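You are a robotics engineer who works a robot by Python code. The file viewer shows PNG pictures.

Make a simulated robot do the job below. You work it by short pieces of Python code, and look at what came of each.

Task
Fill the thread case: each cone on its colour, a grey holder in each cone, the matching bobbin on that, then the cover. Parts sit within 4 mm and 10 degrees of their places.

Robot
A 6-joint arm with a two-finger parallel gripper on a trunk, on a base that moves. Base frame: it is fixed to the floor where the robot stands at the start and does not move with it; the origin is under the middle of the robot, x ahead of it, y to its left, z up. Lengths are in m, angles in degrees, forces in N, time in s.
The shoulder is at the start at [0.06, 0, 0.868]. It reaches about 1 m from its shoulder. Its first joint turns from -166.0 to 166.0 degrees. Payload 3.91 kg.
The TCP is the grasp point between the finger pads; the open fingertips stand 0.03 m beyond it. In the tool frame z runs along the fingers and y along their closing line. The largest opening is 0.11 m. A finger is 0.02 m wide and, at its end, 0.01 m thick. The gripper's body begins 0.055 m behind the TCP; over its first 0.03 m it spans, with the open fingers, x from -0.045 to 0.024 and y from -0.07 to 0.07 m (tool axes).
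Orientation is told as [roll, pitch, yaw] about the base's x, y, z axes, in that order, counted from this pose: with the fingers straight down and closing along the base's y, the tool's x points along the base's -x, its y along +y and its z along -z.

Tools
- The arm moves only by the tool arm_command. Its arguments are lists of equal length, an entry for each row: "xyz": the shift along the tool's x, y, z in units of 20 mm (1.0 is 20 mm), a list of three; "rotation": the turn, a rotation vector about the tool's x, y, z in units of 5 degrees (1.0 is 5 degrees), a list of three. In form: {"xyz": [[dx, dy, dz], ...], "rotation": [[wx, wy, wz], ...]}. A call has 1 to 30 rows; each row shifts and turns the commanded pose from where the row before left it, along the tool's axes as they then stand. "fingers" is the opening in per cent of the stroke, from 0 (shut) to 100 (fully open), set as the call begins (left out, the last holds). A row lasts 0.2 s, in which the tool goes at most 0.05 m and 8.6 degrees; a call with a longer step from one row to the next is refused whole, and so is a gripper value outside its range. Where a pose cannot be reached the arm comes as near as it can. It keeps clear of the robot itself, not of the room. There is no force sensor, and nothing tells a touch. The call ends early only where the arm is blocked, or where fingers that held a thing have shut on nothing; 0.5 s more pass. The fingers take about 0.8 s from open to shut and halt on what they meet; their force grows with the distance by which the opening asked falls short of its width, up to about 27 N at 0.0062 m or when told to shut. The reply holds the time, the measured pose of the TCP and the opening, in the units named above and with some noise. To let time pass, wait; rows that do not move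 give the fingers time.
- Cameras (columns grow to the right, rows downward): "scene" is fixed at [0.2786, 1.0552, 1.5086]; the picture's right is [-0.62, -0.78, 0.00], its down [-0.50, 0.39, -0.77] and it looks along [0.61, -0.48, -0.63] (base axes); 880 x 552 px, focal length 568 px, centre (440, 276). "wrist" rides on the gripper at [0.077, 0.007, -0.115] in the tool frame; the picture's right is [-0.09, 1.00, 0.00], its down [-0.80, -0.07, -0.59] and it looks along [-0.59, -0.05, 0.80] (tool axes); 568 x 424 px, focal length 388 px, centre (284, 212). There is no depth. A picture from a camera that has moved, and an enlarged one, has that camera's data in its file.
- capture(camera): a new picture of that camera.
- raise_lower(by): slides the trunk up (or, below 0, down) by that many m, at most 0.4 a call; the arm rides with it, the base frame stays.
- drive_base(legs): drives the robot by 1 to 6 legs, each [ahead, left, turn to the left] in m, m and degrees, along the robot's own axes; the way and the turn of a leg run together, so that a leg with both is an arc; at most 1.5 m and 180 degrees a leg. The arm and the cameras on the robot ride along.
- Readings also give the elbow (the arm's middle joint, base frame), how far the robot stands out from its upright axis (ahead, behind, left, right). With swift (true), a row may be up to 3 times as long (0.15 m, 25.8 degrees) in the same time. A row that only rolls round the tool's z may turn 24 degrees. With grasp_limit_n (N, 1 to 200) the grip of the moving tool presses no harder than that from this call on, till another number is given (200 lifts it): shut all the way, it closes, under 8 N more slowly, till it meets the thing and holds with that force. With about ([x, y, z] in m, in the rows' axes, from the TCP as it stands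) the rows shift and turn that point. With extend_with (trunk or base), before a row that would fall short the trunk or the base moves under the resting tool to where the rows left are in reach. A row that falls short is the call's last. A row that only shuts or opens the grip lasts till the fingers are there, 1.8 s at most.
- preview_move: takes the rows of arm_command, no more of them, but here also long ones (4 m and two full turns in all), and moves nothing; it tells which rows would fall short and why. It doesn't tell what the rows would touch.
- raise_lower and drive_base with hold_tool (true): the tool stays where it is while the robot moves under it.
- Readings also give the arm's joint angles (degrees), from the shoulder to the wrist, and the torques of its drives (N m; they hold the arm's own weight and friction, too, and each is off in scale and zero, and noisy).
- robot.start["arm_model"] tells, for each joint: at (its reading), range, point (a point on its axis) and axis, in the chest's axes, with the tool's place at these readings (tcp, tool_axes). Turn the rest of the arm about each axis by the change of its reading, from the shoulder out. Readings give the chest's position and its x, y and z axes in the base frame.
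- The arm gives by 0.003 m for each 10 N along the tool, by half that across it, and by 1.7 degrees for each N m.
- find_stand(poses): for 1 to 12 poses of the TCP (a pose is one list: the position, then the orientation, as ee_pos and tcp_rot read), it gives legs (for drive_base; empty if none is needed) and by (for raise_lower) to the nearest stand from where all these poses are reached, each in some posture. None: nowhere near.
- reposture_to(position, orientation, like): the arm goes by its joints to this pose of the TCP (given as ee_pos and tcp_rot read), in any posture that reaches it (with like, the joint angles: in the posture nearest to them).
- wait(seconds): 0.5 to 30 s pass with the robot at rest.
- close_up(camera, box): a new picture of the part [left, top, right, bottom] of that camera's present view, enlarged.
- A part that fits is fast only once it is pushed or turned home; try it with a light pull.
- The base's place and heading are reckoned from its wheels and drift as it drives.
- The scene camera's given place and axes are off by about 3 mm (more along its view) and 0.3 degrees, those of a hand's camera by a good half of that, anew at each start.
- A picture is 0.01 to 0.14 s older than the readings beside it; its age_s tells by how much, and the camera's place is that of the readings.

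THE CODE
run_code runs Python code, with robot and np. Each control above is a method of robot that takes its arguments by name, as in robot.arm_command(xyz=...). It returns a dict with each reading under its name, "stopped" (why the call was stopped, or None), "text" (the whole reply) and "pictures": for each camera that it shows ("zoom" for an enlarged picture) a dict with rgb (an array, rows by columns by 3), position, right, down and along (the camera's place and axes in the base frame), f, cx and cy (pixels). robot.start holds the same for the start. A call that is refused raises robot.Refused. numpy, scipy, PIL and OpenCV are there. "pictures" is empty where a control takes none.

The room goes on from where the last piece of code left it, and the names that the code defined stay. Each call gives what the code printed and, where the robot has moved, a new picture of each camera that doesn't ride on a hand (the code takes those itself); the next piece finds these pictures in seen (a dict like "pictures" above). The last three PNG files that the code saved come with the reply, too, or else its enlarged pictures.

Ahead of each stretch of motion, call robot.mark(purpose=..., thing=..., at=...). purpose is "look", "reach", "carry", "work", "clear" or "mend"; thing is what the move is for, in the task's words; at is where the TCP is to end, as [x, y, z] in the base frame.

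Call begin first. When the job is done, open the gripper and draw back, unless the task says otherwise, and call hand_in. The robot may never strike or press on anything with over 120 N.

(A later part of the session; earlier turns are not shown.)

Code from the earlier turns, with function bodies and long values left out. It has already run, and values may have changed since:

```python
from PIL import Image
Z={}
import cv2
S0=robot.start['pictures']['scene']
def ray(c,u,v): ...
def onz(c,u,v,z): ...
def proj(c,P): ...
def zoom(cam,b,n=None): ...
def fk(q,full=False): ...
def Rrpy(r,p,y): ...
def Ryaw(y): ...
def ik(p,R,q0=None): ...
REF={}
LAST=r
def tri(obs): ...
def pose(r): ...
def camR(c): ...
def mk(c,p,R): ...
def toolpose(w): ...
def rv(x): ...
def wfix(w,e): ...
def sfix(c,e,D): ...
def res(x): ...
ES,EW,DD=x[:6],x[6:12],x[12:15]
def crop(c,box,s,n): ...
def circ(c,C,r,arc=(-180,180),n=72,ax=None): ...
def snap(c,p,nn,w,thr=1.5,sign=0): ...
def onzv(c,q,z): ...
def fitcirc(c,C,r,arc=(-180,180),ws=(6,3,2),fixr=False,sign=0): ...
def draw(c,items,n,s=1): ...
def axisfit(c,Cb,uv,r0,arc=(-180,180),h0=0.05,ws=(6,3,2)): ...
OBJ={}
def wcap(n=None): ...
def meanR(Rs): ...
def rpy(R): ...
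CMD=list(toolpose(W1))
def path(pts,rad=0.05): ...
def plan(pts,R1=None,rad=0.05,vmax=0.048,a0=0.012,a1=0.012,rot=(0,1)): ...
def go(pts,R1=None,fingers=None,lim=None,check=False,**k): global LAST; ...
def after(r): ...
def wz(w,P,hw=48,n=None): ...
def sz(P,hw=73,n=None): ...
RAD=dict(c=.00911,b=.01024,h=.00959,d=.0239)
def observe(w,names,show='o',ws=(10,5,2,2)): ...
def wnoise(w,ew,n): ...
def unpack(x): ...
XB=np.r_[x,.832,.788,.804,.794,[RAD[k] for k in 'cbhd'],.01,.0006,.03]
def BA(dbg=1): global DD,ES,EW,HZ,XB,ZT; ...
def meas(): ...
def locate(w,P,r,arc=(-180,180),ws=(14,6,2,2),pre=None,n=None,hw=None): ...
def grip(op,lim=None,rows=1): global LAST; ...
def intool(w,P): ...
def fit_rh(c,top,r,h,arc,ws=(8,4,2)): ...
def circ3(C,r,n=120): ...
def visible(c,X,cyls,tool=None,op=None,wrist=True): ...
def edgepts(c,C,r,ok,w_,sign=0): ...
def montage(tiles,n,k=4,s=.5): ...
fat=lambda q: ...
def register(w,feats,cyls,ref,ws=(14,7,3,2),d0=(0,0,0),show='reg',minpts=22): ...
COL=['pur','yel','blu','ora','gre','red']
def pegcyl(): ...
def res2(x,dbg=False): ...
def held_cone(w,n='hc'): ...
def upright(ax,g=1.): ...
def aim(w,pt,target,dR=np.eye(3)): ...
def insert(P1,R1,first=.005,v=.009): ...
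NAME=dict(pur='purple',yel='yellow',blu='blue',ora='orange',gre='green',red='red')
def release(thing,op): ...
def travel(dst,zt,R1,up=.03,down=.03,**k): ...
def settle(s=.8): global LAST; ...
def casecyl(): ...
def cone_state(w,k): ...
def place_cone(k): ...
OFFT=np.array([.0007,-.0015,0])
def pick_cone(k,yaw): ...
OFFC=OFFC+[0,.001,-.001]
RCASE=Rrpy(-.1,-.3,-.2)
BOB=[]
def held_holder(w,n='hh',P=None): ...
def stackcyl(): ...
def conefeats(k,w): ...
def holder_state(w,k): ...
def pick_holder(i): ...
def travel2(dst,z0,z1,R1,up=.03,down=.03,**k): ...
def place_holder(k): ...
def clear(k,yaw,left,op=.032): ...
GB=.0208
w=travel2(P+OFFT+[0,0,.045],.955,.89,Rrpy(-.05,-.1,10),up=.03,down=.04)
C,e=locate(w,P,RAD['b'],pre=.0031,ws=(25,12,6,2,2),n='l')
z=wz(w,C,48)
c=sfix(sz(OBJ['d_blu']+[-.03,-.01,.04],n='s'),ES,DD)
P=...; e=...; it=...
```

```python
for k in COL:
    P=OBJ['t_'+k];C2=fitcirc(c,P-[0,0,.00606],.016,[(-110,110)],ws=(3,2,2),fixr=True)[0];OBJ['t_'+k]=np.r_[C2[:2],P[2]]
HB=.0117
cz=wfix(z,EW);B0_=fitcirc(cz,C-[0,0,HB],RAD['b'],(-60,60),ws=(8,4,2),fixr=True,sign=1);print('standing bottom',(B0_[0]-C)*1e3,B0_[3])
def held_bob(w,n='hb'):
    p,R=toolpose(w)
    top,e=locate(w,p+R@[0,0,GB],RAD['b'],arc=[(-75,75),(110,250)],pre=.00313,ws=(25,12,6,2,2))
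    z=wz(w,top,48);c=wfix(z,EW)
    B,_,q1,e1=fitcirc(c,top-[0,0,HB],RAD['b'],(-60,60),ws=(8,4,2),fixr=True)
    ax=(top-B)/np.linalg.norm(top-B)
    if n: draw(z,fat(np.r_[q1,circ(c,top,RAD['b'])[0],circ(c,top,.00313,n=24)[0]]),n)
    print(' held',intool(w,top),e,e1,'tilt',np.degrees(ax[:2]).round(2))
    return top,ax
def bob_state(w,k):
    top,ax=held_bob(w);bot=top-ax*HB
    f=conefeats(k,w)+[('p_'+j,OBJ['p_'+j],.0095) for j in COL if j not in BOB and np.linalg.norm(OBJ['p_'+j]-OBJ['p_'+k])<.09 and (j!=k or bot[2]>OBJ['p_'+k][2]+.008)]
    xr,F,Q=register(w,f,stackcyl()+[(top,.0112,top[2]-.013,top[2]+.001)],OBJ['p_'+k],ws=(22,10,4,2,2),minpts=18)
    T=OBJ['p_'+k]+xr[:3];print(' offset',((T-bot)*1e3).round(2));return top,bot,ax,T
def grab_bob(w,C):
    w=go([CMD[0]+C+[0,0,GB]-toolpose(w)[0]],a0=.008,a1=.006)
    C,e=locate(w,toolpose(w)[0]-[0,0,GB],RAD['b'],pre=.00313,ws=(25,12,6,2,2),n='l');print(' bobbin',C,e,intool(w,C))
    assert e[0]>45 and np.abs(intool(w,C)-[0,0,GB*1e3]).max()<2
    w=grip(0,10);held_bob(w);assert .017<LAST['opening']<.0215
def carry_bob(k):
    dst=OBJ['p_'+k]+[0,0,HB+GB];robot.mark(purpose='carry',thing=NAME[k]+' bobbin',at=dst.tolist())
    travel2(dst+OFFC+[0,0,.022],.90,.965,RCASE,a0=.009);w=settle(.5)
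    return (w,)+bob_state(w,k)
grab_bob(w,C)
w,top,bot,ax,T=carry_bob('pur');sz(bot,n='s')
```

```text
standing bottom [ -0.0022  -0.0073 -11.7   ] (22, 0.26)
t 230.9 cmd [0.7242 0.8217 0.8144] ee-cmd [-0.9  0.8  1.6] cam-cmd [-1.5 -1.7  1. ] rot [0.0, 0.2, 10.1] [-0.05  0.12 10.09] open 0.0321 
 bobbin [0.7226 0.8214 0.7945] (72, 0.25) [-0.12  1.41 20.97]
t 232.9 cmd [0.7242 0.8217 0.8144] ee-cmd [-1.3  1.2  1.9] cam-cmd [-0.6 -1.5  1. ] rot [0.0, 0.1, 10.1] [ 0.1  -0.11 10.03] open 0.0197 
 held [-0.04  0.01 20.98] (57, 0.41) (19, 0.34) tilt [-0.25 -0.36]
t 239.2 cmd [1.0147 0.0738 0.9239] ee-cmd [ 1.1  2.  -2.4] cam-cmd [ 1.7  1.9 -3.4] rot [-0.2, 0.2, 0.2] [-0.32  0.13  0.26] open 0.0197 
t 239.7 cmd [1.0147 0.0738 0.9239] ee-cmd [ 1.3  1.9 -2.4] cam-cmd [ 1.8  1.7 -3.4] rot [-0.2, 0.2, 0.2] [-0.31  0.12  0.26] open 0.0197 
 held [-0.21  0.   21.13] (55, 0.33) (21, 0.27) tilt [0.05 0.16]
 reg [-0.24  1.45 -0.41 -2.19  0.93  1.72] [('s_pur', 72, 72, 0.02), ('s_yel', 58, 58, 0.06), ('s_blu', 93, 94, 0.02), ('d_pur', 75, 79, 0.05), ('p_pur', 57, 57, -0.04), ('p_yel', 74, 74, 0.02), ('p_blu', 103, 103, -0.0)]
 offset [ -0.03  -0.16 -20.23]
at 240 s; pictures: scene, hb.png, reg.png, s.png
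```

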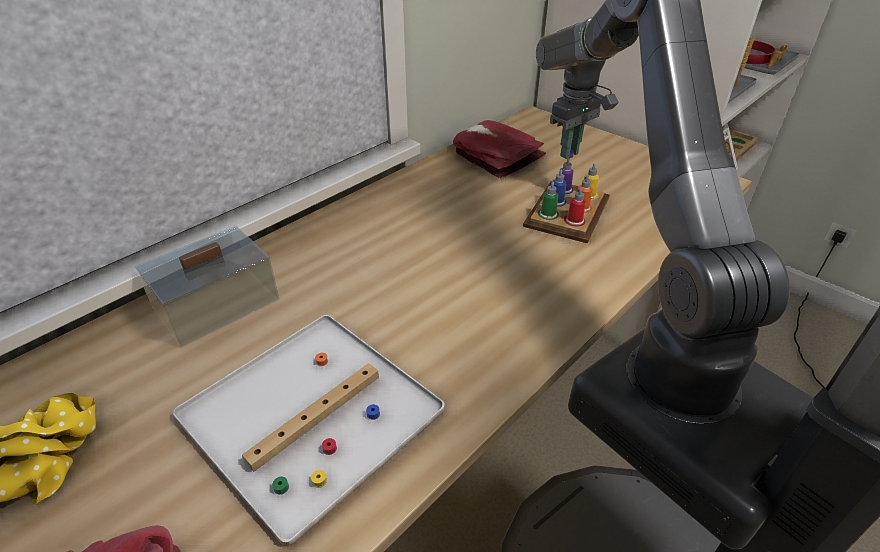

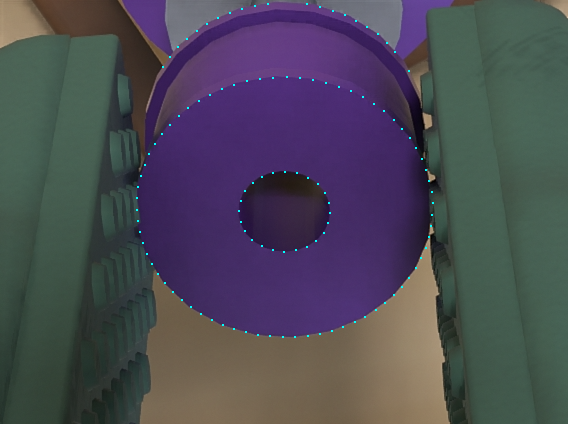

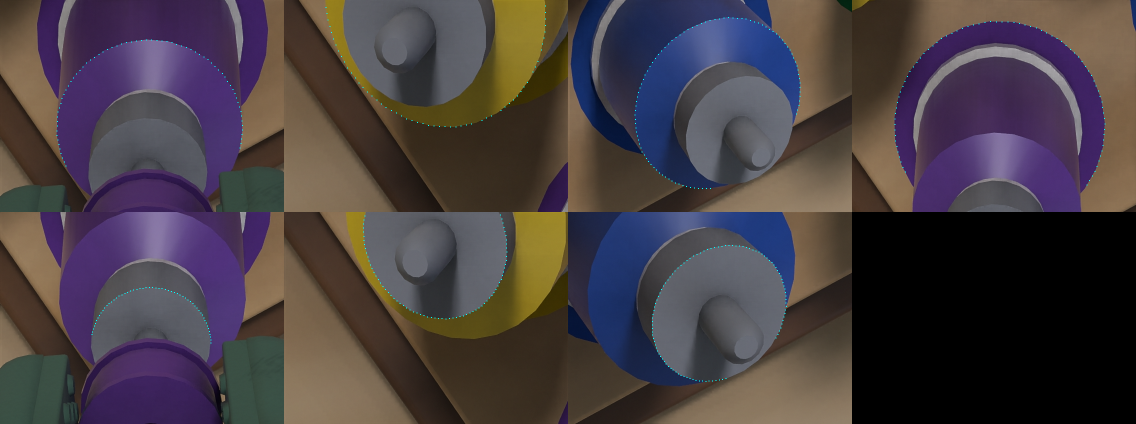

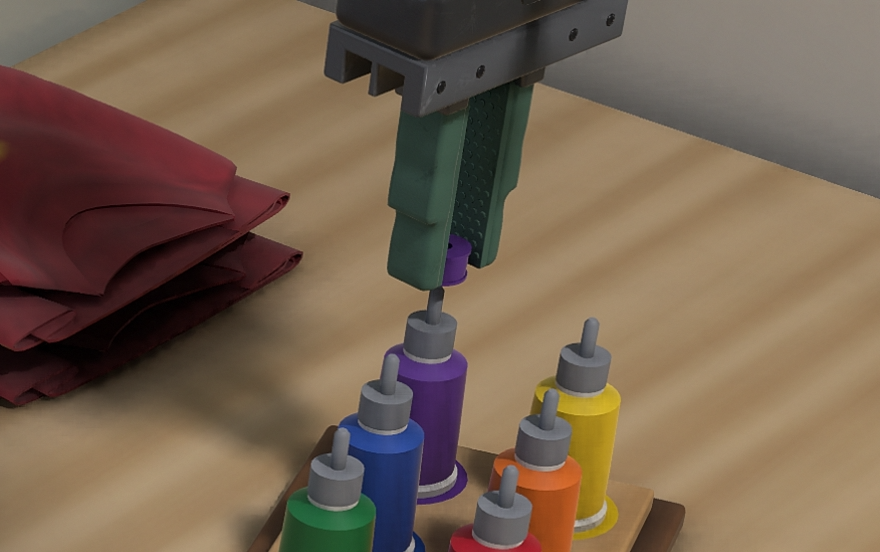

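```python
def held_bob(w,n='hb'):
    p,R=toolpose(w)
    top,e=locate(w,p+R@[0,0,GB],RAD['b'],arc=[(-75,75),(110,250)],ws=(22,12,6,2,2),hw=56)
    z=wz(w,top-[0,0,.005],56);c=wfix(z,EW)
    B,_,q1,e1=fitcirc(c,top-[0,0,HB],RAD['b'],(-60,60),ws=(6,4,2),fixr=True)
    ax=(top-B)/np.linalg.norm(top-B)
    if n: draw(z,fat(np.r_[q1,circ(c,top,RAD['b'])[0],circ(c,top,.00313,n=24)[0]]),n)
    print(' held',intool(w,top),e,e1,'tilt',np.degrees(ax[:2]).round(2))
    return top,ax
def set_bob(k,w,top,bot,ax,T):
    assert np.abs((T-bot)[:2]).max()<.003 and np.abs(T-OBJ['p_'+k]).max()<.003 and ax[2]>np.cos(np.radians(3))
    w=insert(*aim(w,bot,T-[0,0,.0004]),first=.003,v=.006)
    top,bot,ax,T=bob_state(w,k);sz(bot,n='s')
    assert np.abs(T-bot).max()<.0015
    BOB.append(k)
set_bob('pur',w,top,bot,ax,T)
```

```text
t 241.3 cmd [1.0147 0.0736 0.9033] ee-cmd [ 2.3  1.6 -1.8] cam-cmd [ 2.1 -0.3 -2.7] rot [-0.2, 0.2, 0.2] [-0.27  0.06  0.17] open 0.0197 
 held [-0.2   0.01 21.09] (57, 0.3) (23, 0.28) tilt [-0.04  0.05]
 reg [ 0.1  -0.86 -0.18 -1.39  0.47  0.42] [('s_pur', 51, 51, 0.04), ('s_yel', 63, 63, 0.05), ('s_blu', 91, 91, 0.02), ('d_pur', 72, 75, 0.05), ('p_yel', 84, 84, 0.0), ('p_blu', 101, 101, -0.0)]
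 offset [-0.04 -0.37 -0.12]
at 241 s; pictures: scene, hb.png, reg.png, s.png
```

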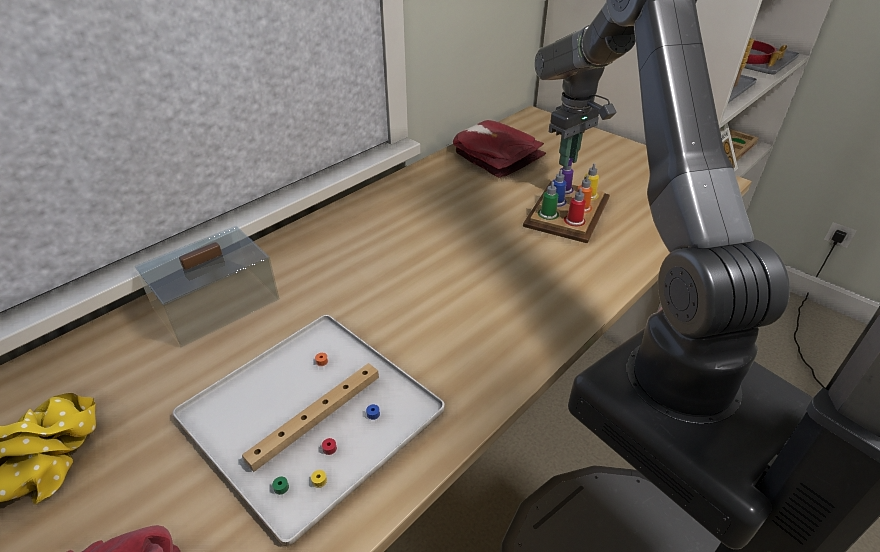

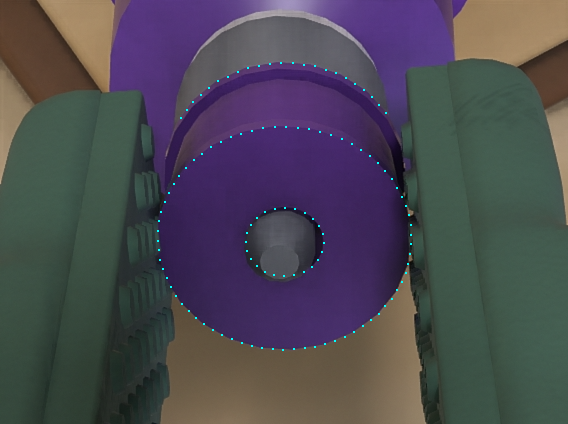

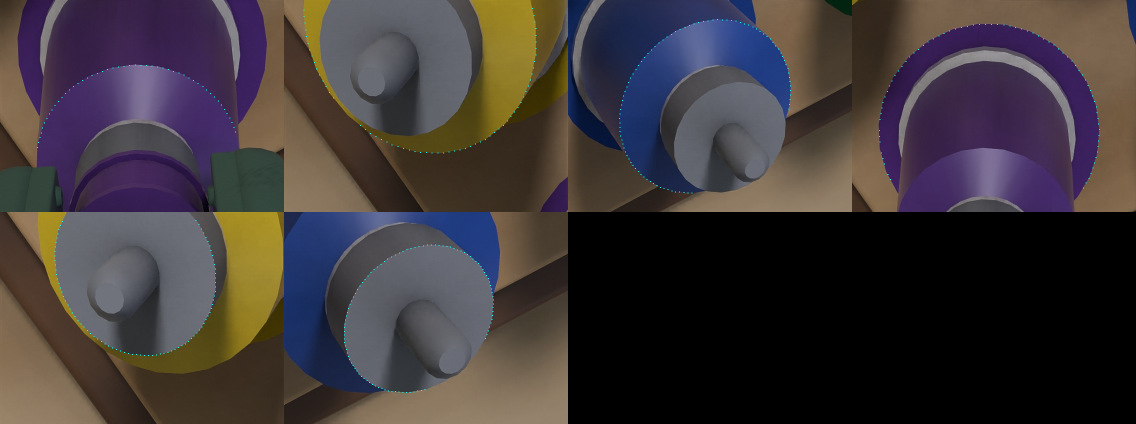

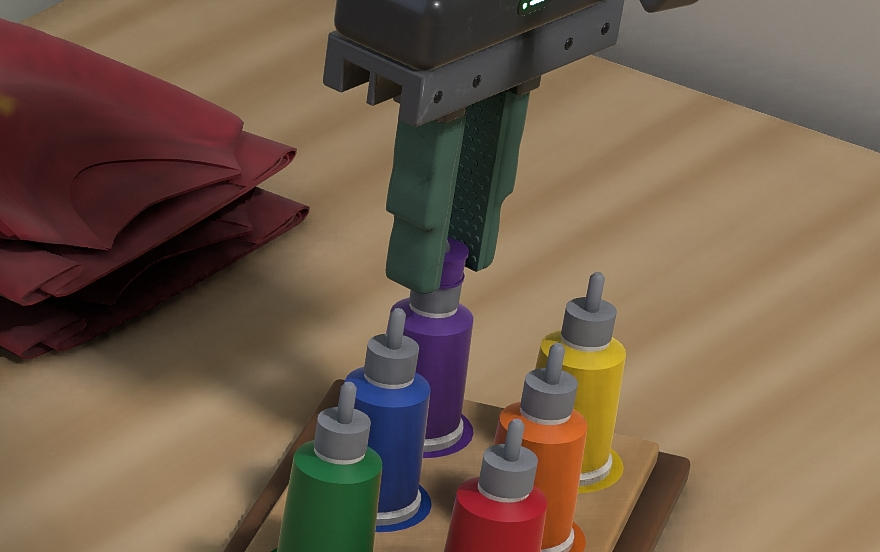

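```python
def do_bob(k):
    release(NAME[BOB[-1]]+' bobbin',.032)
    P=OBJ['b_'+k];robot.mark(purpose='reach',thing=NAME[k]+' bobbin',at=(P+[0,0,GB]).tolist())
    w=travel2(P+OFFT+[0,0,.045],.955,.89,Rrpy(-.05,-.1,10),up=.03,down=.04)
    C,e=locate(w,P,RAD['b'],ws=(25,12,6,2,2),n='l');print(' bobbin',C,e,intool(w,C))
    assert e[0]>55 and np.abs(C-P).max()<.004
    grab_bob(w,C);set_bob(k,*carry_bob(k))
do_bob('yel')
```

```text
t 242.1 cmd [1.0147 0.0736 0.9033] ee-cmd [ 2.   0.4 -2.1] cam-cmd [ 1.9 -0.  -2.2] rot [-0.1, 0.3, 0.2] [-0.19  0.16  0.15] open 0.032 
t 248.1 cmd [0.7124 0.9048 0.8397] ee-cmd [-2.   1.2  0.2] cam-cmd [0.1 1.9 0.3] rot [0.0, 0.1, 9.9] [0.01 0.17 9.9 ] open 0.032 
 bobbin [0.7123 0.9062 0.794 ] (70, 0.29) [ 0.04 -0.44 46.1 ]
t 249.2 cmd [0.7123 0.9043 0.8144] ee-cmd [-2.4 -0.3  0.4] cam-cmd [-2.   0.1  0.7] rot [0.0, 0.1, 9.9] [0.07 0.1  9.97] open 0.032 
 bobbin [0.7101 0.9057 0.794 ] (72, 0.22) [-0.18  1.3  21.12]
t 250.9 cmd [0.7123 0.9043 0.8144] ee-cmd [-2.5  0.   0.1] cam-cmd [-0.1  0.4  0.9] rot [-0.2, 0.3, 10.0] [-0.22  0.25  9.91] open 0.0197 
 held [-0.49  0.01 20.92] (57, 0.26) (24, 0.19) tilt [0.01 0.11]
t 257.2 cmd [0.961  0.0477 0.9239] ee-cmd [ 0.4  1.6 -1.9] cam-cmd [ 2.6  0.9 -1.9] rot [0.1, 0.3, 0.1] [0.08 0.16 0.07] open 0.0197 
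t 257.7 cmd [0.961  0.0477 0.9239] ee-cmd [ 0.4  1.5 -1.9] cam-cmd [ 2.6  0.8 -1.9] rot [0.1, 0.3, 0.1] [0.1  0.17 0.07] open 0.0197 
 held [-0.52  0.01 20.76] (58, 0.32) (24, 0.25) tilt [ 0.13 -0.18]
 reg [ 0.79 -0.04  0.09 -0.56  0.96  0.5 ] [('s_yel', 75, 75, 0.02), ('s_blu', 89, 89, 0.03), ('s_ora', 94, 95, 0.02), ('d_yel', 73, 79, 0.0), ('p_yel', 68, 68, 0.0), ('p_blu', 102, 102, 0.0), ('p_ora', 102, 102, -0.02)]
 offset [ -0.07  -0.99 -21.6 ]
t 259.0 cmd [0.9609 0.0467 0.9019] ee-cmd [ 1.2  1.2 -0.7] cam-cmd [ 2.6  1.2 -2.1] rot [0.1, 0.3, 0.1] [-0.05  0.13  0.16] open 0.0197 
 held [-0.51  0.01 20.72] (57, 0.33) (24, 0.25) tilt [ 0.14 -0.12]
 reg [ 0.32  0.56 -0.27 -2.6   0.08  1.89] [('s_yel', 51, 51, 0.02), ('s_blu', 90, 90, 0.02), ('s_ora', 91, 91, 0.02), ('d_yel', 75, 79, 0.0), ('p_blu', 102, 102, 0.0), ('p_ora', 100, 100, -0.02)]
 offset [-0.53  0.26  0.13]
at 259 s; pictures: scene, hb.png, reg.png, s.png
```

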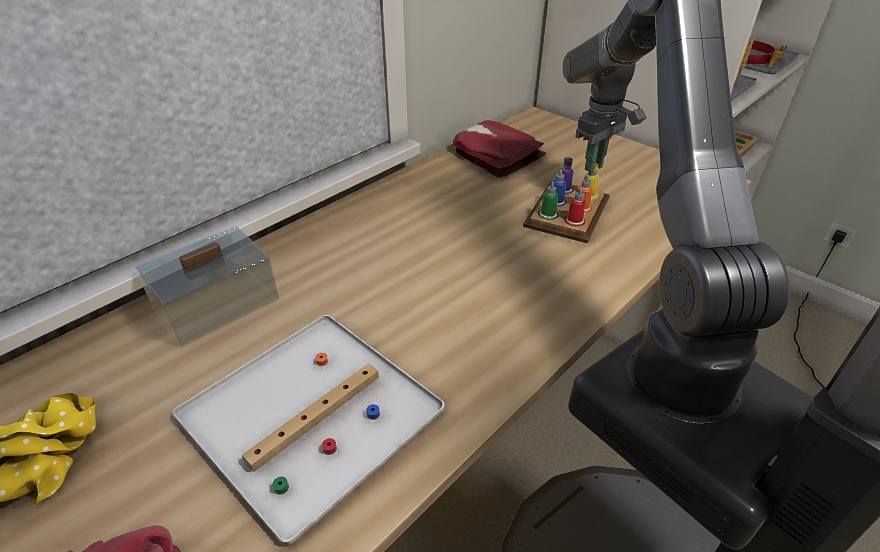

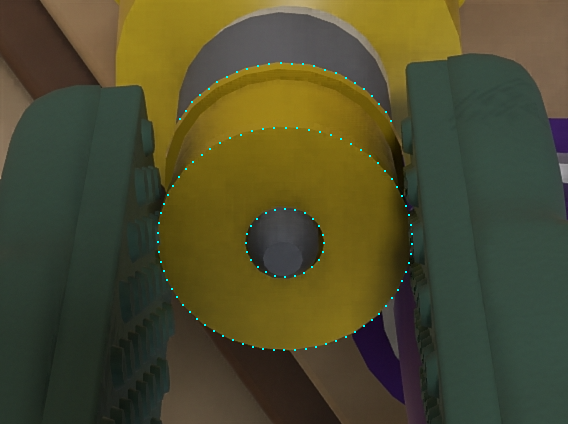

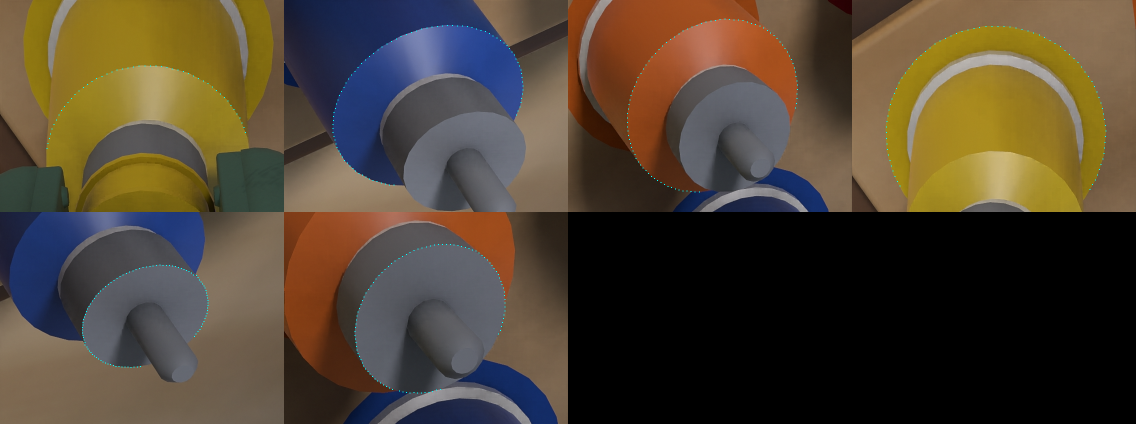

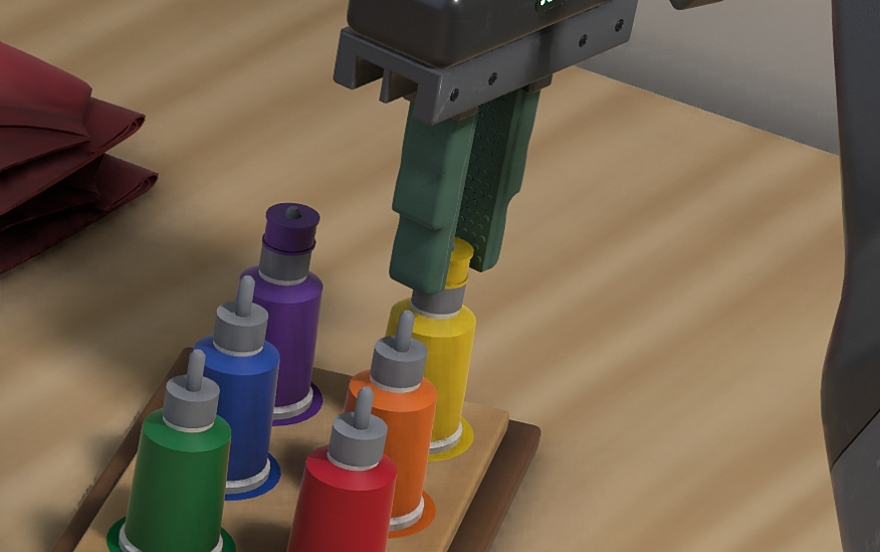

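```python
do_bob('blu')
```

```text
t 259.8 cmd [0.9609 0.0467 0.9019] ee-cmd [ 0.4  0.7 -3.6] cam-cmd [ 0.7  1.8 -3.6] rot [0.2, 0.3, 0.1] [ 0.12  0.29 -0.02] open 0.032 
t 265.1 cmd [0.7606 0.7843 0.8397] ee-cmd [-1.2  0.9 -0. ] cam-cmd [-0.4  1.   0.1] rot [0.2, 0.3, 10.5] [ 0.1   0.17 10.31] open 0.032 
 bobbin [0.7598 0.7852 0.7945] (72, 0.24) [ 0.36 -0.13 45.32]
t 266.3 cmd [0.7601 0.7841 0.8152] ee-cmd [-1.3  0.2  0.8] cam-cmd [-1.8  0.   0.3] rot [0.2, 0.3, 10.5] [ 0.11  0.28 10.35] open 0.032 
 bobbin [0.7589 0.7849 0.7948] (72, 0.25) [-0.84  0.63 20.76]
t 268.2 cmd [0.7601 0.7841 0.8152] ee-cmd [-1.2  0.5  0.3] cam-cmd [-0.7  1.3  0.7] rot [0.1, 0.2, 10.5] [ 0.04  0.15 10.46] open 0.02 
 held [-0.19  0.01 21.27] (55, 0.3) (21, 0.25) tilt [-0.09 -0.24]
t 273.6 cmd [0.9883 0.128  0.9239] ee-cmd [ 2.8  1.9 -1.1] cam-cmd [ 2.1  3.  -1.8] rot [0.0, 0.3, 0.1] [-0.06  0.19  0.18] open 0.02 
t 274.1 cmd [0.9883 0.128  0.9239] ee-cmd [ 2.8  1.8 -1.1] cam-cmd [ 2.2  2.8 -1.7] rot [0.0, 0.3, 0.1] [-0.05  0.18  0.19] open 0.02 
 held [-0.33  0.01 21.36] (56, 0.29) (24, 0.26) tilt [ 0.   -0.08]
 reg [-0.49  2.04  0.23 -1.81  0.2   0.49] [('s_pur', 51, 51, 0.06), ('s_yel', 85, 85, 0.02), ('s_blu', 73, 73, 0.02), ('s_ora', 56, 56, 0.04), ('s_gre', 94, 94, 0.03), ('d_blu', 75, 79, 0.05), ('p_blu', 57, 57, -0.02), ('p_ora', 69, 69, 0.04), ('p_gre', 103, 103, 0.0)]
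 offset [ -0.85  -0.8  -21.05]
t 275.5 cmd [0.9875 0.1272 0.9024] ee-cmd [ 1.8  1.9 -1. ] cam-cmd [ 2.7  1.4 -1.6] rot [0.0, 0.3, 0.1] [-0.05  0.21  0.2 ] open 0.02 
 held [-0.33  0.   21.36] (57, 0.32) (22, 0.28) tilt [ 0.02 -0.1 ]
 reg [ 0.64  0.72  0.08 -2.51  0.66  0.57] [('s_pur', 48, 48, 0.08), ('s_yel', 85, 85, 0.02), ('s_blu', 51, 51, 0.04), ('s_ora', 61, 61, 0.05), ('s_gre', 91, 91, 0.03), ('d_blu', 72, 78, 0.05), ('p_ora', 85, 85, 0.03), ('p_gre', 102, 102, 0.0)]
 offset [0.67 0.04 0.13]
at 276 s; pictures: scene, hb.png, reg.png, s.png
```

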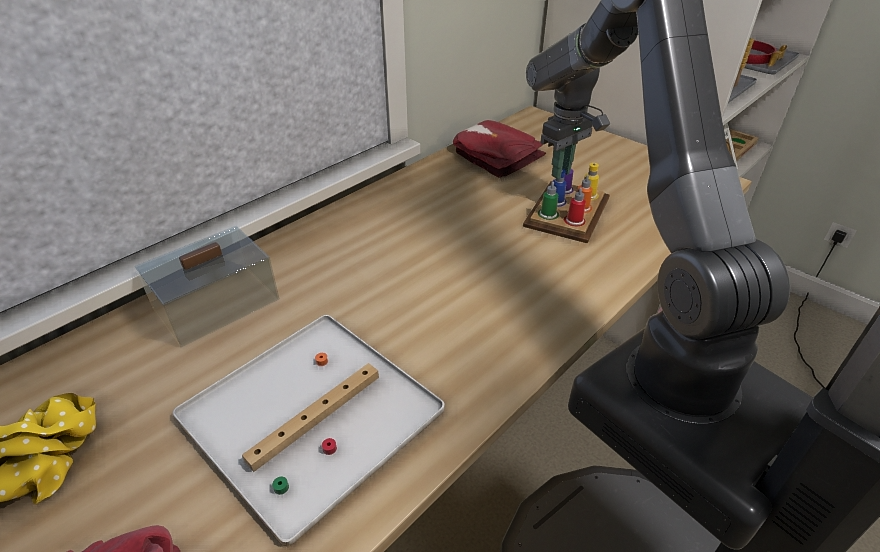

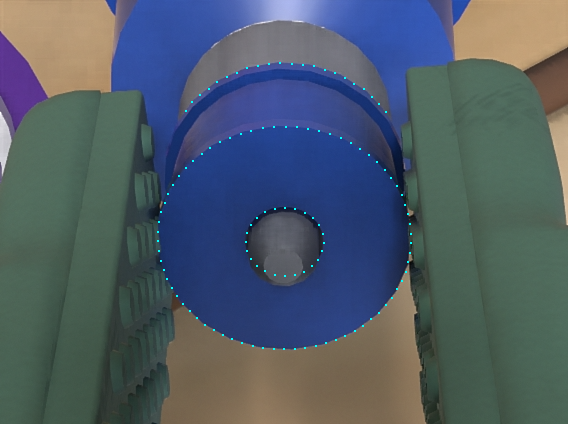

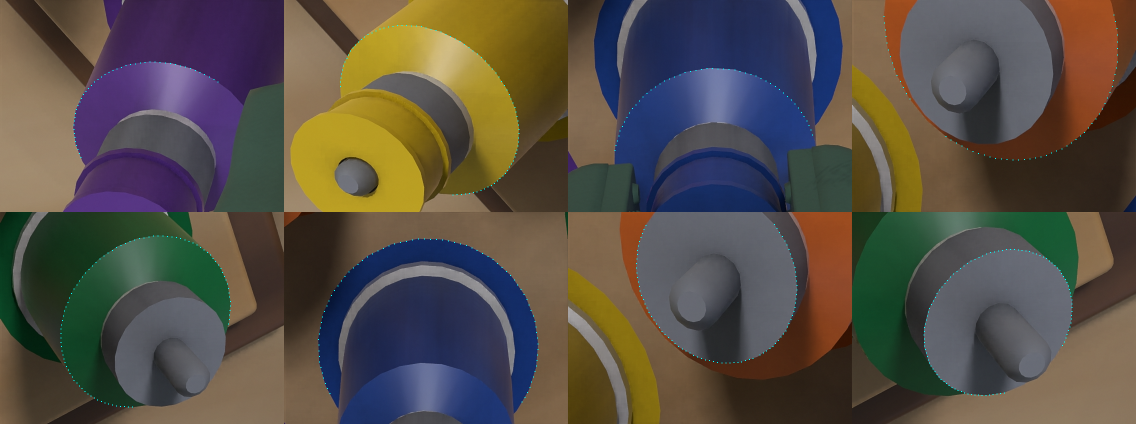

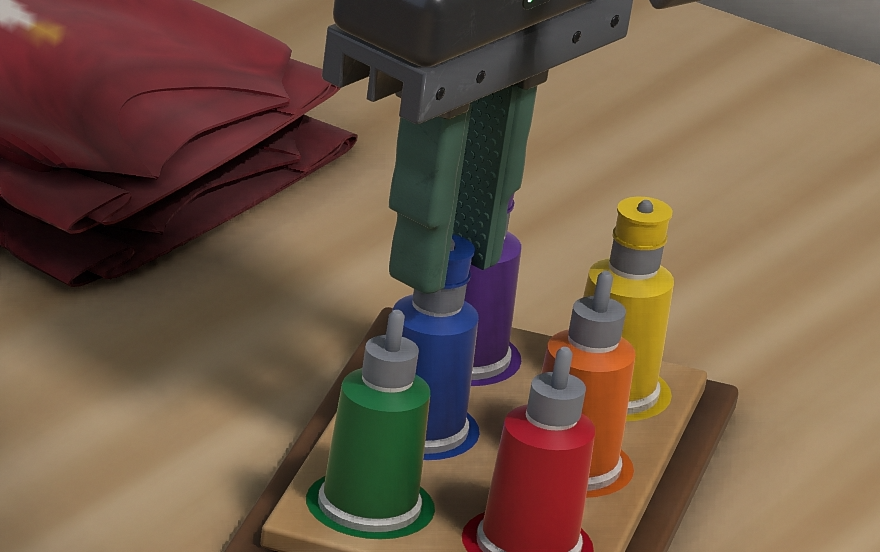

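```python
OFFC=OFFC+[-.0002,-.0004,0]
do_bob('ora')
```

```text
t 276.4 cmd [0.9875 0.1272 0.9024] ee-cmd [ 1.7  1.8 -3. ] cam-cmd [ 2.3  1.1 -2.4] rot [0.1, 0.3, 0.2] [0.01 0.29 0.17] open 0.0319 
t 281.4 cmd [0.905  0.7928 0.8397] ee-cmd [0.4 0.8 0.1] cam-cmd [-0.4  0.9 -0.3] rot [0.0, 0.3, 10.2] [-0.14  0.1  10.16] open 0.0319 
 bobbin [0.9036 0.7938 0.795 ] (70, 0.24) [ 0.92  0.31 44.43]
t 282.5 cmd [0.904  0.7929 0.8161] ee-cmd [-0.7  1.7  0.4] cam-cmd [0.7 2.2 1.6] rot [0.0, 0.3, 10.2] [-0.07  0.11 10.18] open 0.0319 
 bobbin [0.9046 0.7951 0.7965] (72, 0.25) [-0.03  0.07 21.16]
t 284.2 cmd [0.904  0.7929 0.8161] ee-cmd [-0.5  2.2  0.7] cam-cmd [0.1 0.9 0.6] rot [-0.1, 0.4, 10.3] [-0.1   0.22 10.09] open 0.0198 
 held [-0.44  0.02 21.39] (58, 0.28) (15, 0.25) tilt [-0.11 -0.4 ]
t 290.5 cmd [0.9344 0.1011 0.9239] ee-cmd [ 2.3  0.4 -1.8] cam-cmd [ 2.7 -0.5 -2.2] rot [-0.1, 0.2, 0.0] [0.01 0.17 0.08] open 0.0196 
t 291.0 cmd [0.9344 0.1011 0.9239] ee-cmd [ 1.9  0.9 -1.7] cam-cmd [ 2.3  0.1 -2.1] rot [0.0, 0.2, 0.0] [0.02 0.17 0.08] open 0.0196 
 held [-0.44  0.03 21.24] (55, 0.32) (24, 0.27) tilt [0.08 0.01]
 reg [-0.16 -0.04 -0.17 -1.89  2.06 -0.5 ] [('s_pur', 24, 24, -0.05), ('s_yel', 51, 51, 0.02), ('s_ora', 74, 74, 0.02), ('s_gre', 89, 89, 0.04), ('s_red', 94, 94, 0.02), ('d_ora', 73, 78, 0.02), ('p_ora', 57, 57, -0.04), ('p_gre', 102, 102, 0.0), ('p_red', 102, 102, -0.0)]
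 offset [ -0.44   0.24 -21.19]
t 292.4 cmd [0.934  0.1013 0.9023] ee-cmd [ 1.2  1.4 -1. ] cam-cmd [ 2.2  1.9 -0.4] rot [0.0, 0.3, 0.0] [0.02 0.2  0.1 ] open 0.0196 
 held [-0.49  0.03 21.35] (58, 0.32) (24, 0.19) tilt [0.13 0.07]
 reg [ 0.16  1.47  0.97 -1.99  1.32 -0.03] [('s_yel', 49, 49, 0.0), ('s_ora', 51, 51, 0.02), ('s_gre', 90, 90, 0.03), ('s_red', 91, 92, 0.02), ('d_ora', 74, 79, 0.03), ('p_gre', 103, 103, 0.0), ('p_red', 100, 100, -0.01)]
 offset [ 0.4  -0.27 -0.11]
at 292 s; pictures: scene, hb.png, reg.png, s.png
```

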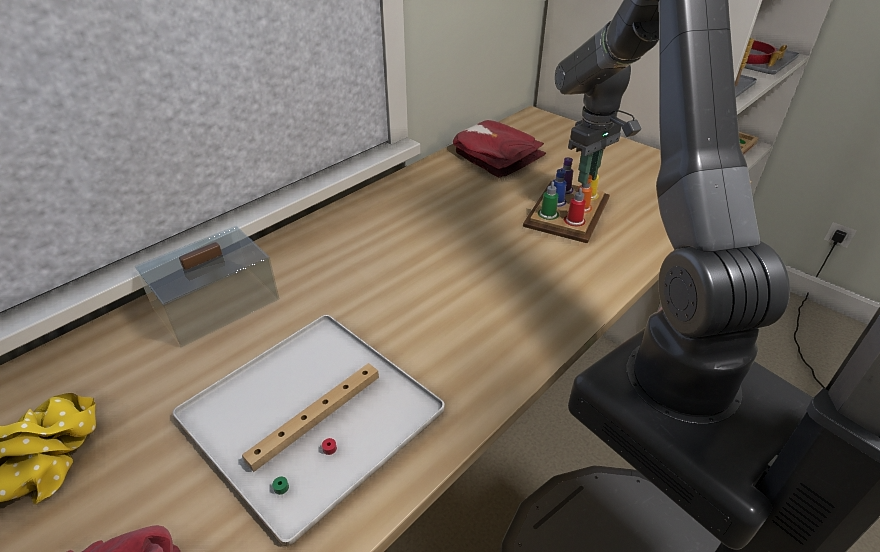

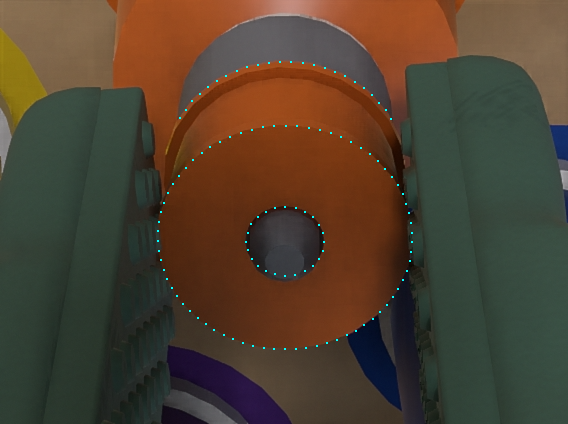

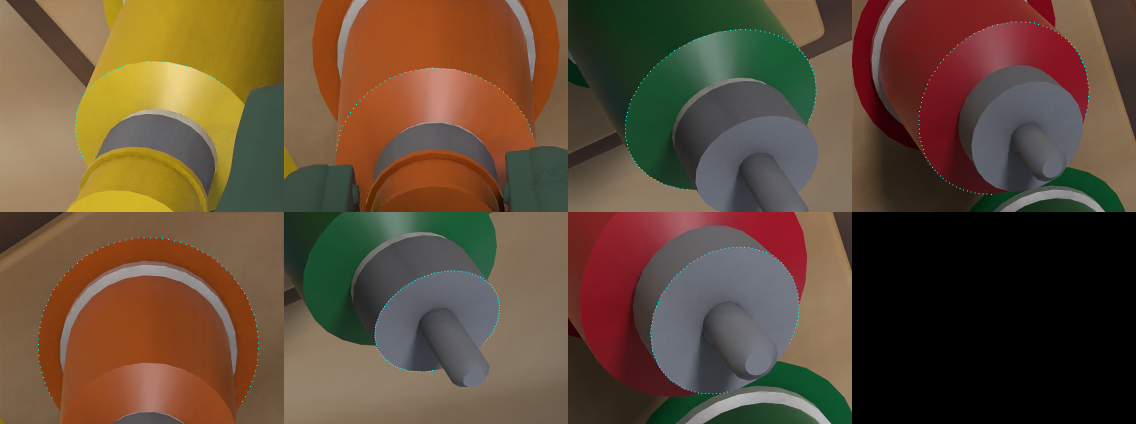

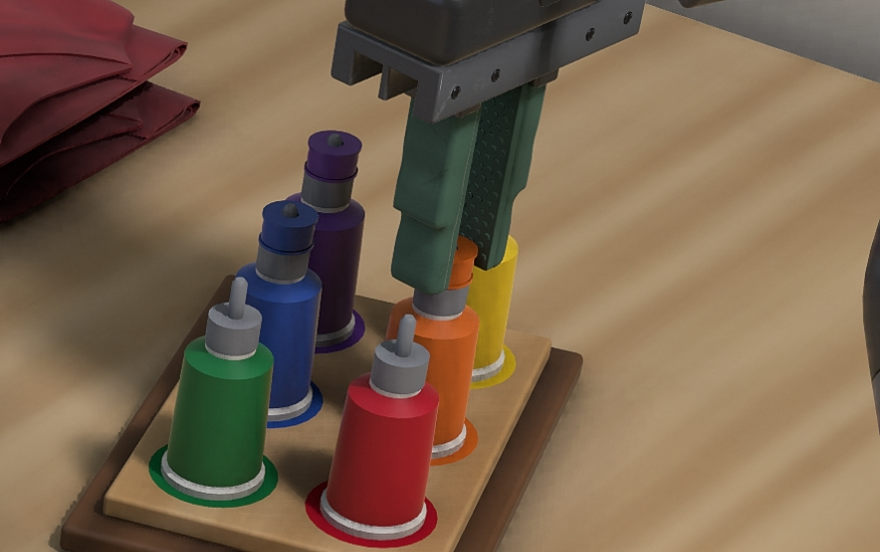

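```python
do_bob('gre')
```

```text
t 293.1 cmd [0.934  0.1013 0.9023] ee-cmd [ 1.2  1.2 -1. ] cam-cmd [ 2.2  1.5 -0.3] rot [0.0, 0.3, 0.0] [0.07 0.24 0.1 ] open 0.0318 
t 299.0 cmd [0.7359 0.9508 0.8397] ee-cmd [-0.8  1.4  1.2] cam-cmd [0.4 0.9 0.8] rot [0.1, 0.0, 10.4] [-0.04 -0.01 10.22] open 0.0318 
 bobbin [0.7361 0.9518 0.7941] (72, 0.25) [ 0.23  0.22 46.46]
t 300.2 cmd [0.7357 0.9509 0.8141] ee-cmd [-2.   1.1  1.5] cam-cmd [-2.  -0.7  1. ] rot [0.1, 0.0, 10.4] [-0.09 -0.11 10.23] open 0.0318 
 bobbin [0.7344 0.9506 0.7951] (72, 0.31) [-0.75  0.31 20.  ]
t 302.3 cmd [0.7357 0.9509 0.8141] ee-cmd [-2.8  0.5 -1. ] cam-cmd [-0.8 -0.6 -0.2] rot [0.2, 0.3, 10.4] [ 0.12  0.07 10.19] open 0.0198 
 held [-0.43 -0.03 19.75] (57, 0.33) (18, 0.37) tilt [ 0.49 -1.46]
t 308.4 cmd [0.9623 0.182  0.9239] ee-cmd [ 1.2  0.4 -0.8] cam-cmd [ 1.9  1.5 -2. ] rot [0.0, 0.1, -0.1] [ 0.1  -0.   -0.21] open 0.0198 
t 308.9 cmd [0.9623 0.182  0.9239] ee-cmd [ 1.3  0.4 -0.7] cam-cmd [ 2.   1.5 -1.8] rot [0.0, 0.1, -0.1] [ 0.12  0.02 -0.23] open 0.0198 
 held [-0.28  0.01 20.61] (54, 0.32) (23, 0.32) tilt [-0.11 -0.28]
 reg [-0.27  1.13 -0.1  -0.97  1.85 -0.57] [('s_blu', 52, 52, 0.02), ('s_ora', 85, 85, 0.03), ('s_gre', 73, 73, 0.04), ('s_red', 61, 61, 0.02), ('d_gre', 71, 79, 0.07), ('p_gre', 68, 68, 0.02), ('p_red', 70, 70, 0.03)]
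 offset [ -0.17  -0.08 -22.03]
t 310.3 cmd [0.9621 0.182  0.9015] ee-cmd [ 2.2  2.2 -1.9] cam-cmd [ 2.3  2.6 -0.7] rot [0.0, 0.1, -0.1] [ 0.06 -0.02 -0.15] open 0.0198 
 held [-0.26  0.01 20.57] (55, 0.3) (24, 0.24) tilt [-0.14 -0.23]
 reg [ 0.22  1.97  0.3  -1.97  1.28  0.42] [('s_blu', 51, 51, 0.02), ('s_ora', 85, 85, 0.02), ('s_gre', 51, 51, 0.06), ('s_red', 54, 54, 0.02), ('d_gre', 72, 79, 0.07), ('p_red', 79, 79, 0.02)]
 offset [ 0.14 -0.21 -0.34]
at 310 s; pictures: scene, hb.png, reg.png, s.png
```

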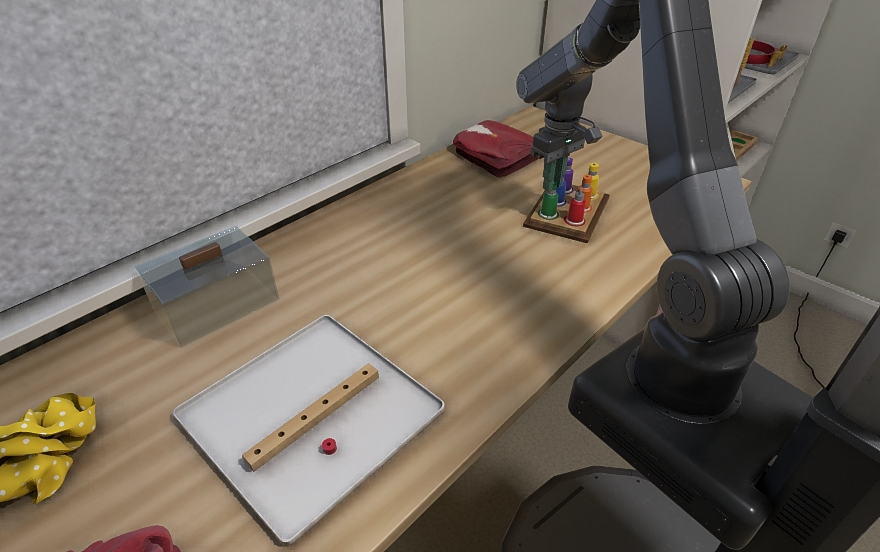

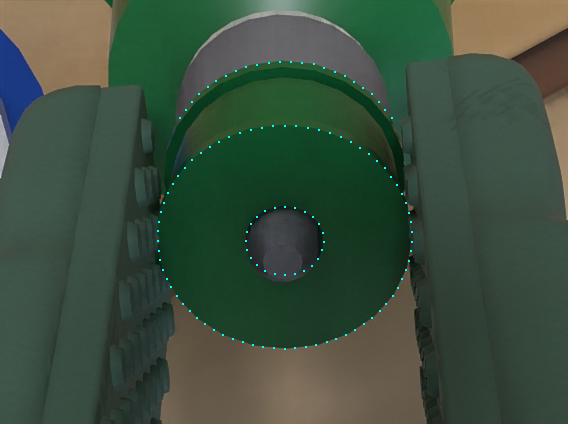

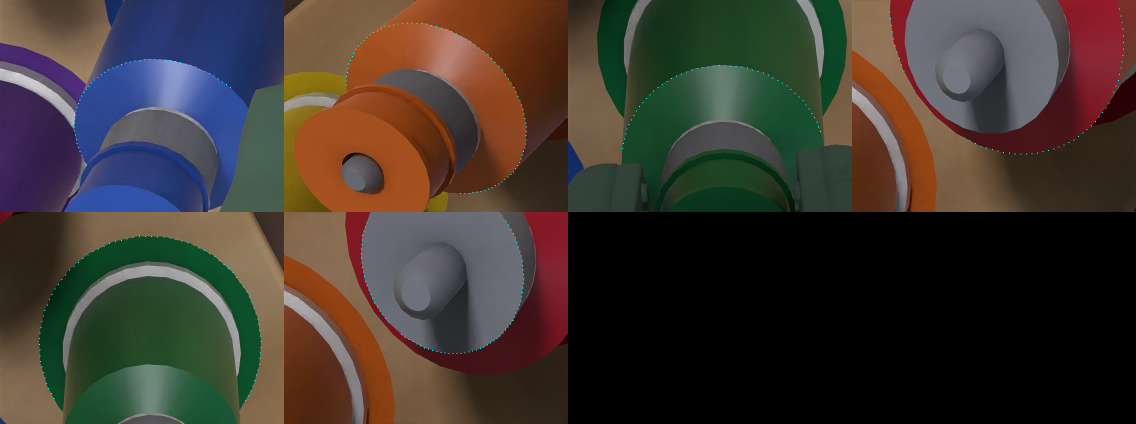

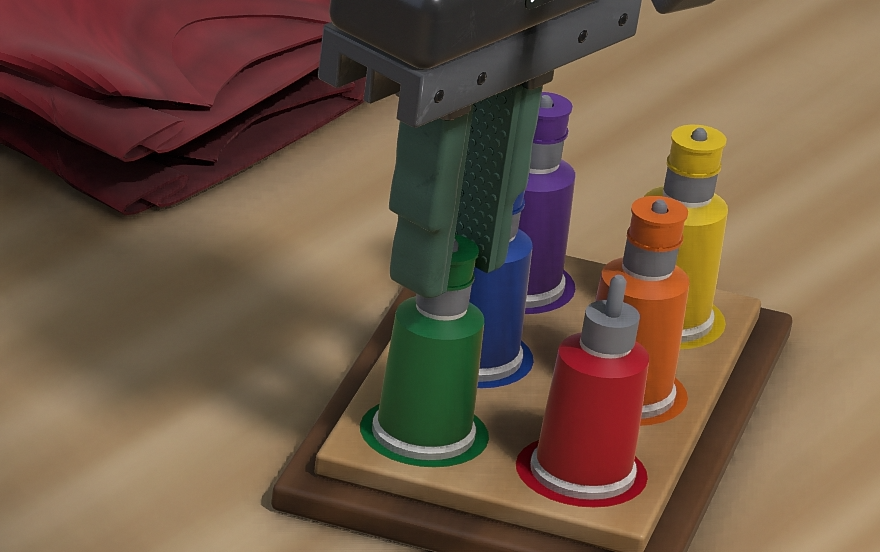

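```python
do_bob('red')
```

```text
t 311.0 cmd [0.9621 0.182  0.9015] ee-cmd [ 2.2  1.8 -1.9] cam-cmd [ 2.2  2.1 -0.7] rot [0.1, 0.1, -0.1] [ 0.1   0.04 -0.15] open 0.032 
t 316.3 cmd [0.7486 0.8677 0.8397] ee-cmd [-0.5 -0.5 -0.5] cam-cmd [-0.7 -1.2  0.5] rot [0.0, 0.1, 10.2] [-0.15  0.03 10.04] open 0.032 
 bobbin [0.7471 0.8676 0.7944] (72, 0.21) [ 0.67  1.32 45.88]
t 317.4 cmd [0.7477 0.8687 0.8147] ee-cmd [-1.6  0.1  1.4] cam-cmd [-0.4 -0.8  0.4] rot [-0.1, 0.1, 10.2] [-0.11  0.03  9.95] open 0.032 
 bobbin [0.748  0.8677 0.7941] (72, 0.32) [-0.59 -0.32 20.95]
t 319.2 cmd [0.7477 0.8687 0.8147] ee-cmd [-1.4  0.4  1.5] cam-cmd [-0.1  0.6  0.8] rot [0.1, 0.3, 10.1] [ 0.09  0.16 10.1 ] open 0.0197 
 held [-0.33  0.02 20.52] (55, 0.28) (23, 0.26) tilt [-0.07 -0.17]
t 324.8 cmd [0.9076 0.1545 0.9239] ee-cmd [ 3.   0.1 -0.9] cam-cmd [ 2.4 -0.6 -1.5] rot [-0.3, 0.1, 0.3] [-0.23  0.    0.19] open 0.0197 
t 325.3 cmd [0.9076 0.1545 0.9239] ee-cmd [ 3.1  0.  -0.8] cam-cmd [ 2.4 -0.6 -1.5] rot [-0.3, 0.1, 0.3] [-0.22 -0.    0.19] open 0.0197 
 held [-0.3   0.01 20.26] (57, 0.36) (24, 0.27) tilt [-0.32 -0.  ]
 reg [-0.45 -0.65  0.33 -0.79  0.66 -1.05] [('s_blu', 26, 26, -0.0), ('s_ora', 52, 52, 0.02), ('s_red', 76, 76, 0.02), ('d_red', 74, 78, 0.03), ('p_red', 60, 60, -0.04)]
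 offset [ -0.87   0.37 -22.32]
t 326.8 cmd [0.9068 0.1549 0.9012] ee-cmd [ 2.3  2.3 -0.3] cam-cmd [ 1.9  1.8 -0.1] rot [-0.2, 0.1, 0.3] [-0.2  -0.    0.21] open 0.0197 
 held [-0.38  0.03 20.42] (58, 0.36) (23, 0.27) tilt [-0.29  0.06]
 reg [-1.61  1.31  1.08 -0.34 -0.55 -0.23] [('s_ora', 49, 49, 0.0), ('s_red', 47, 47, 0.0), ('d_red', 75, 79, 0.03)]
 offset [-0.71 -0.45 -0.02]
at 327 s; pictures: scene, hb.png, reg.png, s.png
```

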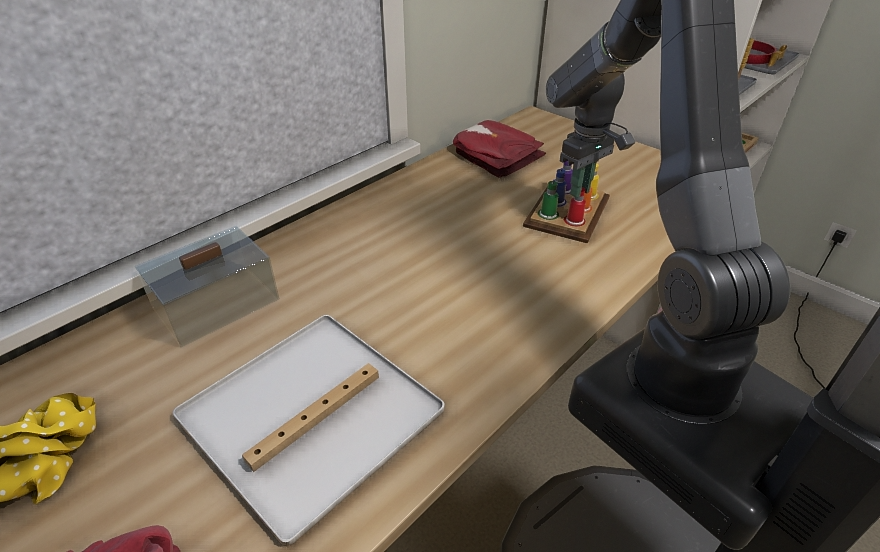

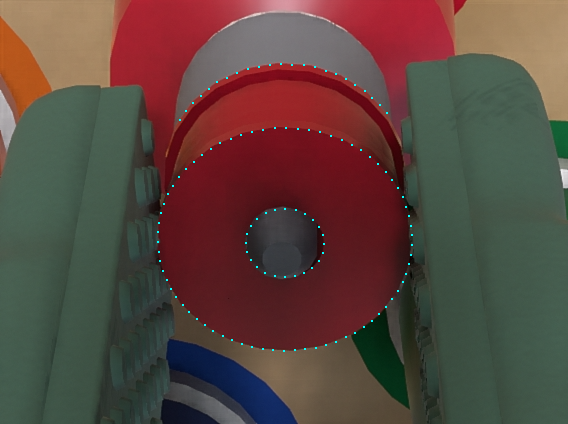

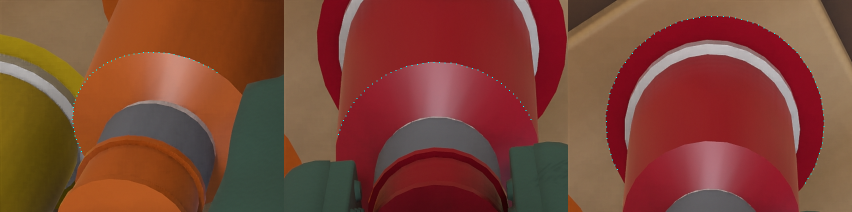

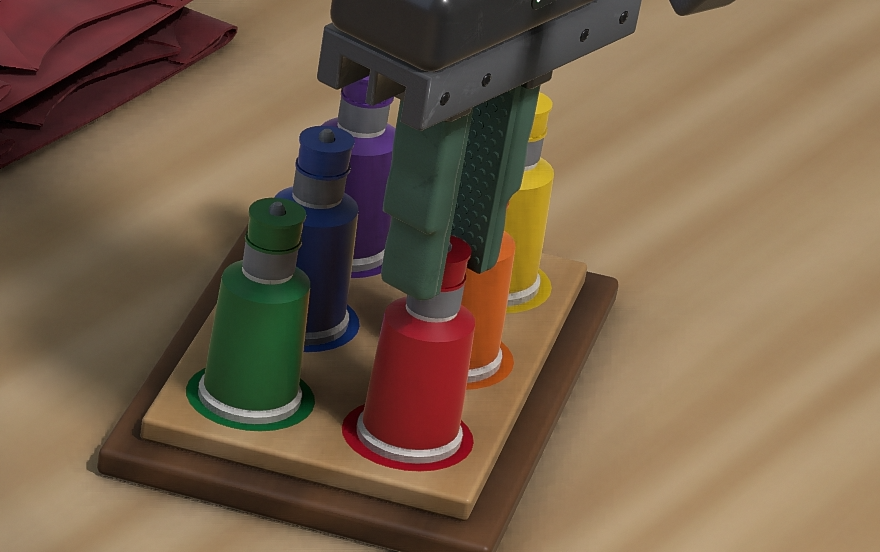

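```python
def stitch(box):
    l,t,r,b=box;tiles=[]
    s=6;im=np.zeros(((b-t)*s,(r-l)*s,3),np.float32);wt=np.zeros(im.shape[:2],np.float32)
    for v in np.linspace(t+46,b-46,max(1,int(np.ceil((b-t-92)/80))+1)):
        for u in np.linspace(l+73,r-73,max(1,int(np.ceil((r-l-146)/130))+1)):
            z=zoom('scene',[round(u-73),round(v-46),round(u+73),round(v+46)])
            k=568.5*s/z['f'];M=np.array([[k,0,(440-l)*s-k*z['cx']+.5*k-.5],[0,k,(276-t)*s-k*z['cy']+.5*k-.5]])
            m=np.outer(np.minimum(np.arange(552),np.arange(552)[::-1])+.1,np.minimum(np.arange(880),np.arange(880)[::-1])+.1).astype(np.float32)
            mm=cv2.warpAffine(m,M,im.shape[1::-1]);im+=cv2.warpAffine(z['rgb'].astype(np.float32),M,im.shape[1::-1],borderMode=cv2.BORDER_REPLICATE)*mm[...,None];wt+=mm
    d=dict(z);d.update(rgb=(im/np.maximum(wt,1e-6)[...,None]).astype(np.uint8),f=568.5*s,cx=(440-l)*s,cy=(276-t)*s);return d
CV=stitch([125,218,290,352]);Image.fromarray(CV['rgb']).save('cv.png')
CC=crop(REF['case'],[150,80,720,500],2,'cc')
c=sfix(S0,ES,DD)
print('plate',onz(c,570,385,.838),onz(c,640,333,.838),'table edge',onz(c,560,378,.78),onz(c,620,320,.78),onz(c,480,452,.78))
print(unpack(XB)[4])
```

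```text
plate [0.5851 0.5443 0.838 ] [0.5876 0.3708 0.838 ] table edge [0.6326 0.5028 0.78  ] [0.6585 0.3134 0.78  ] [0.6094 0.6987 0.78  ]
[[ 1.0875  0.9688  0.7803]
 [ 1.0975  0.7783  0.7801]
 [ 1.0875  0.9689  0.8811]
 [ 1.0976  0.7782  0.8812]
 [ 0.      0.     -0.    ]]
at 327 s; pictures: cv.png, cc.png
```

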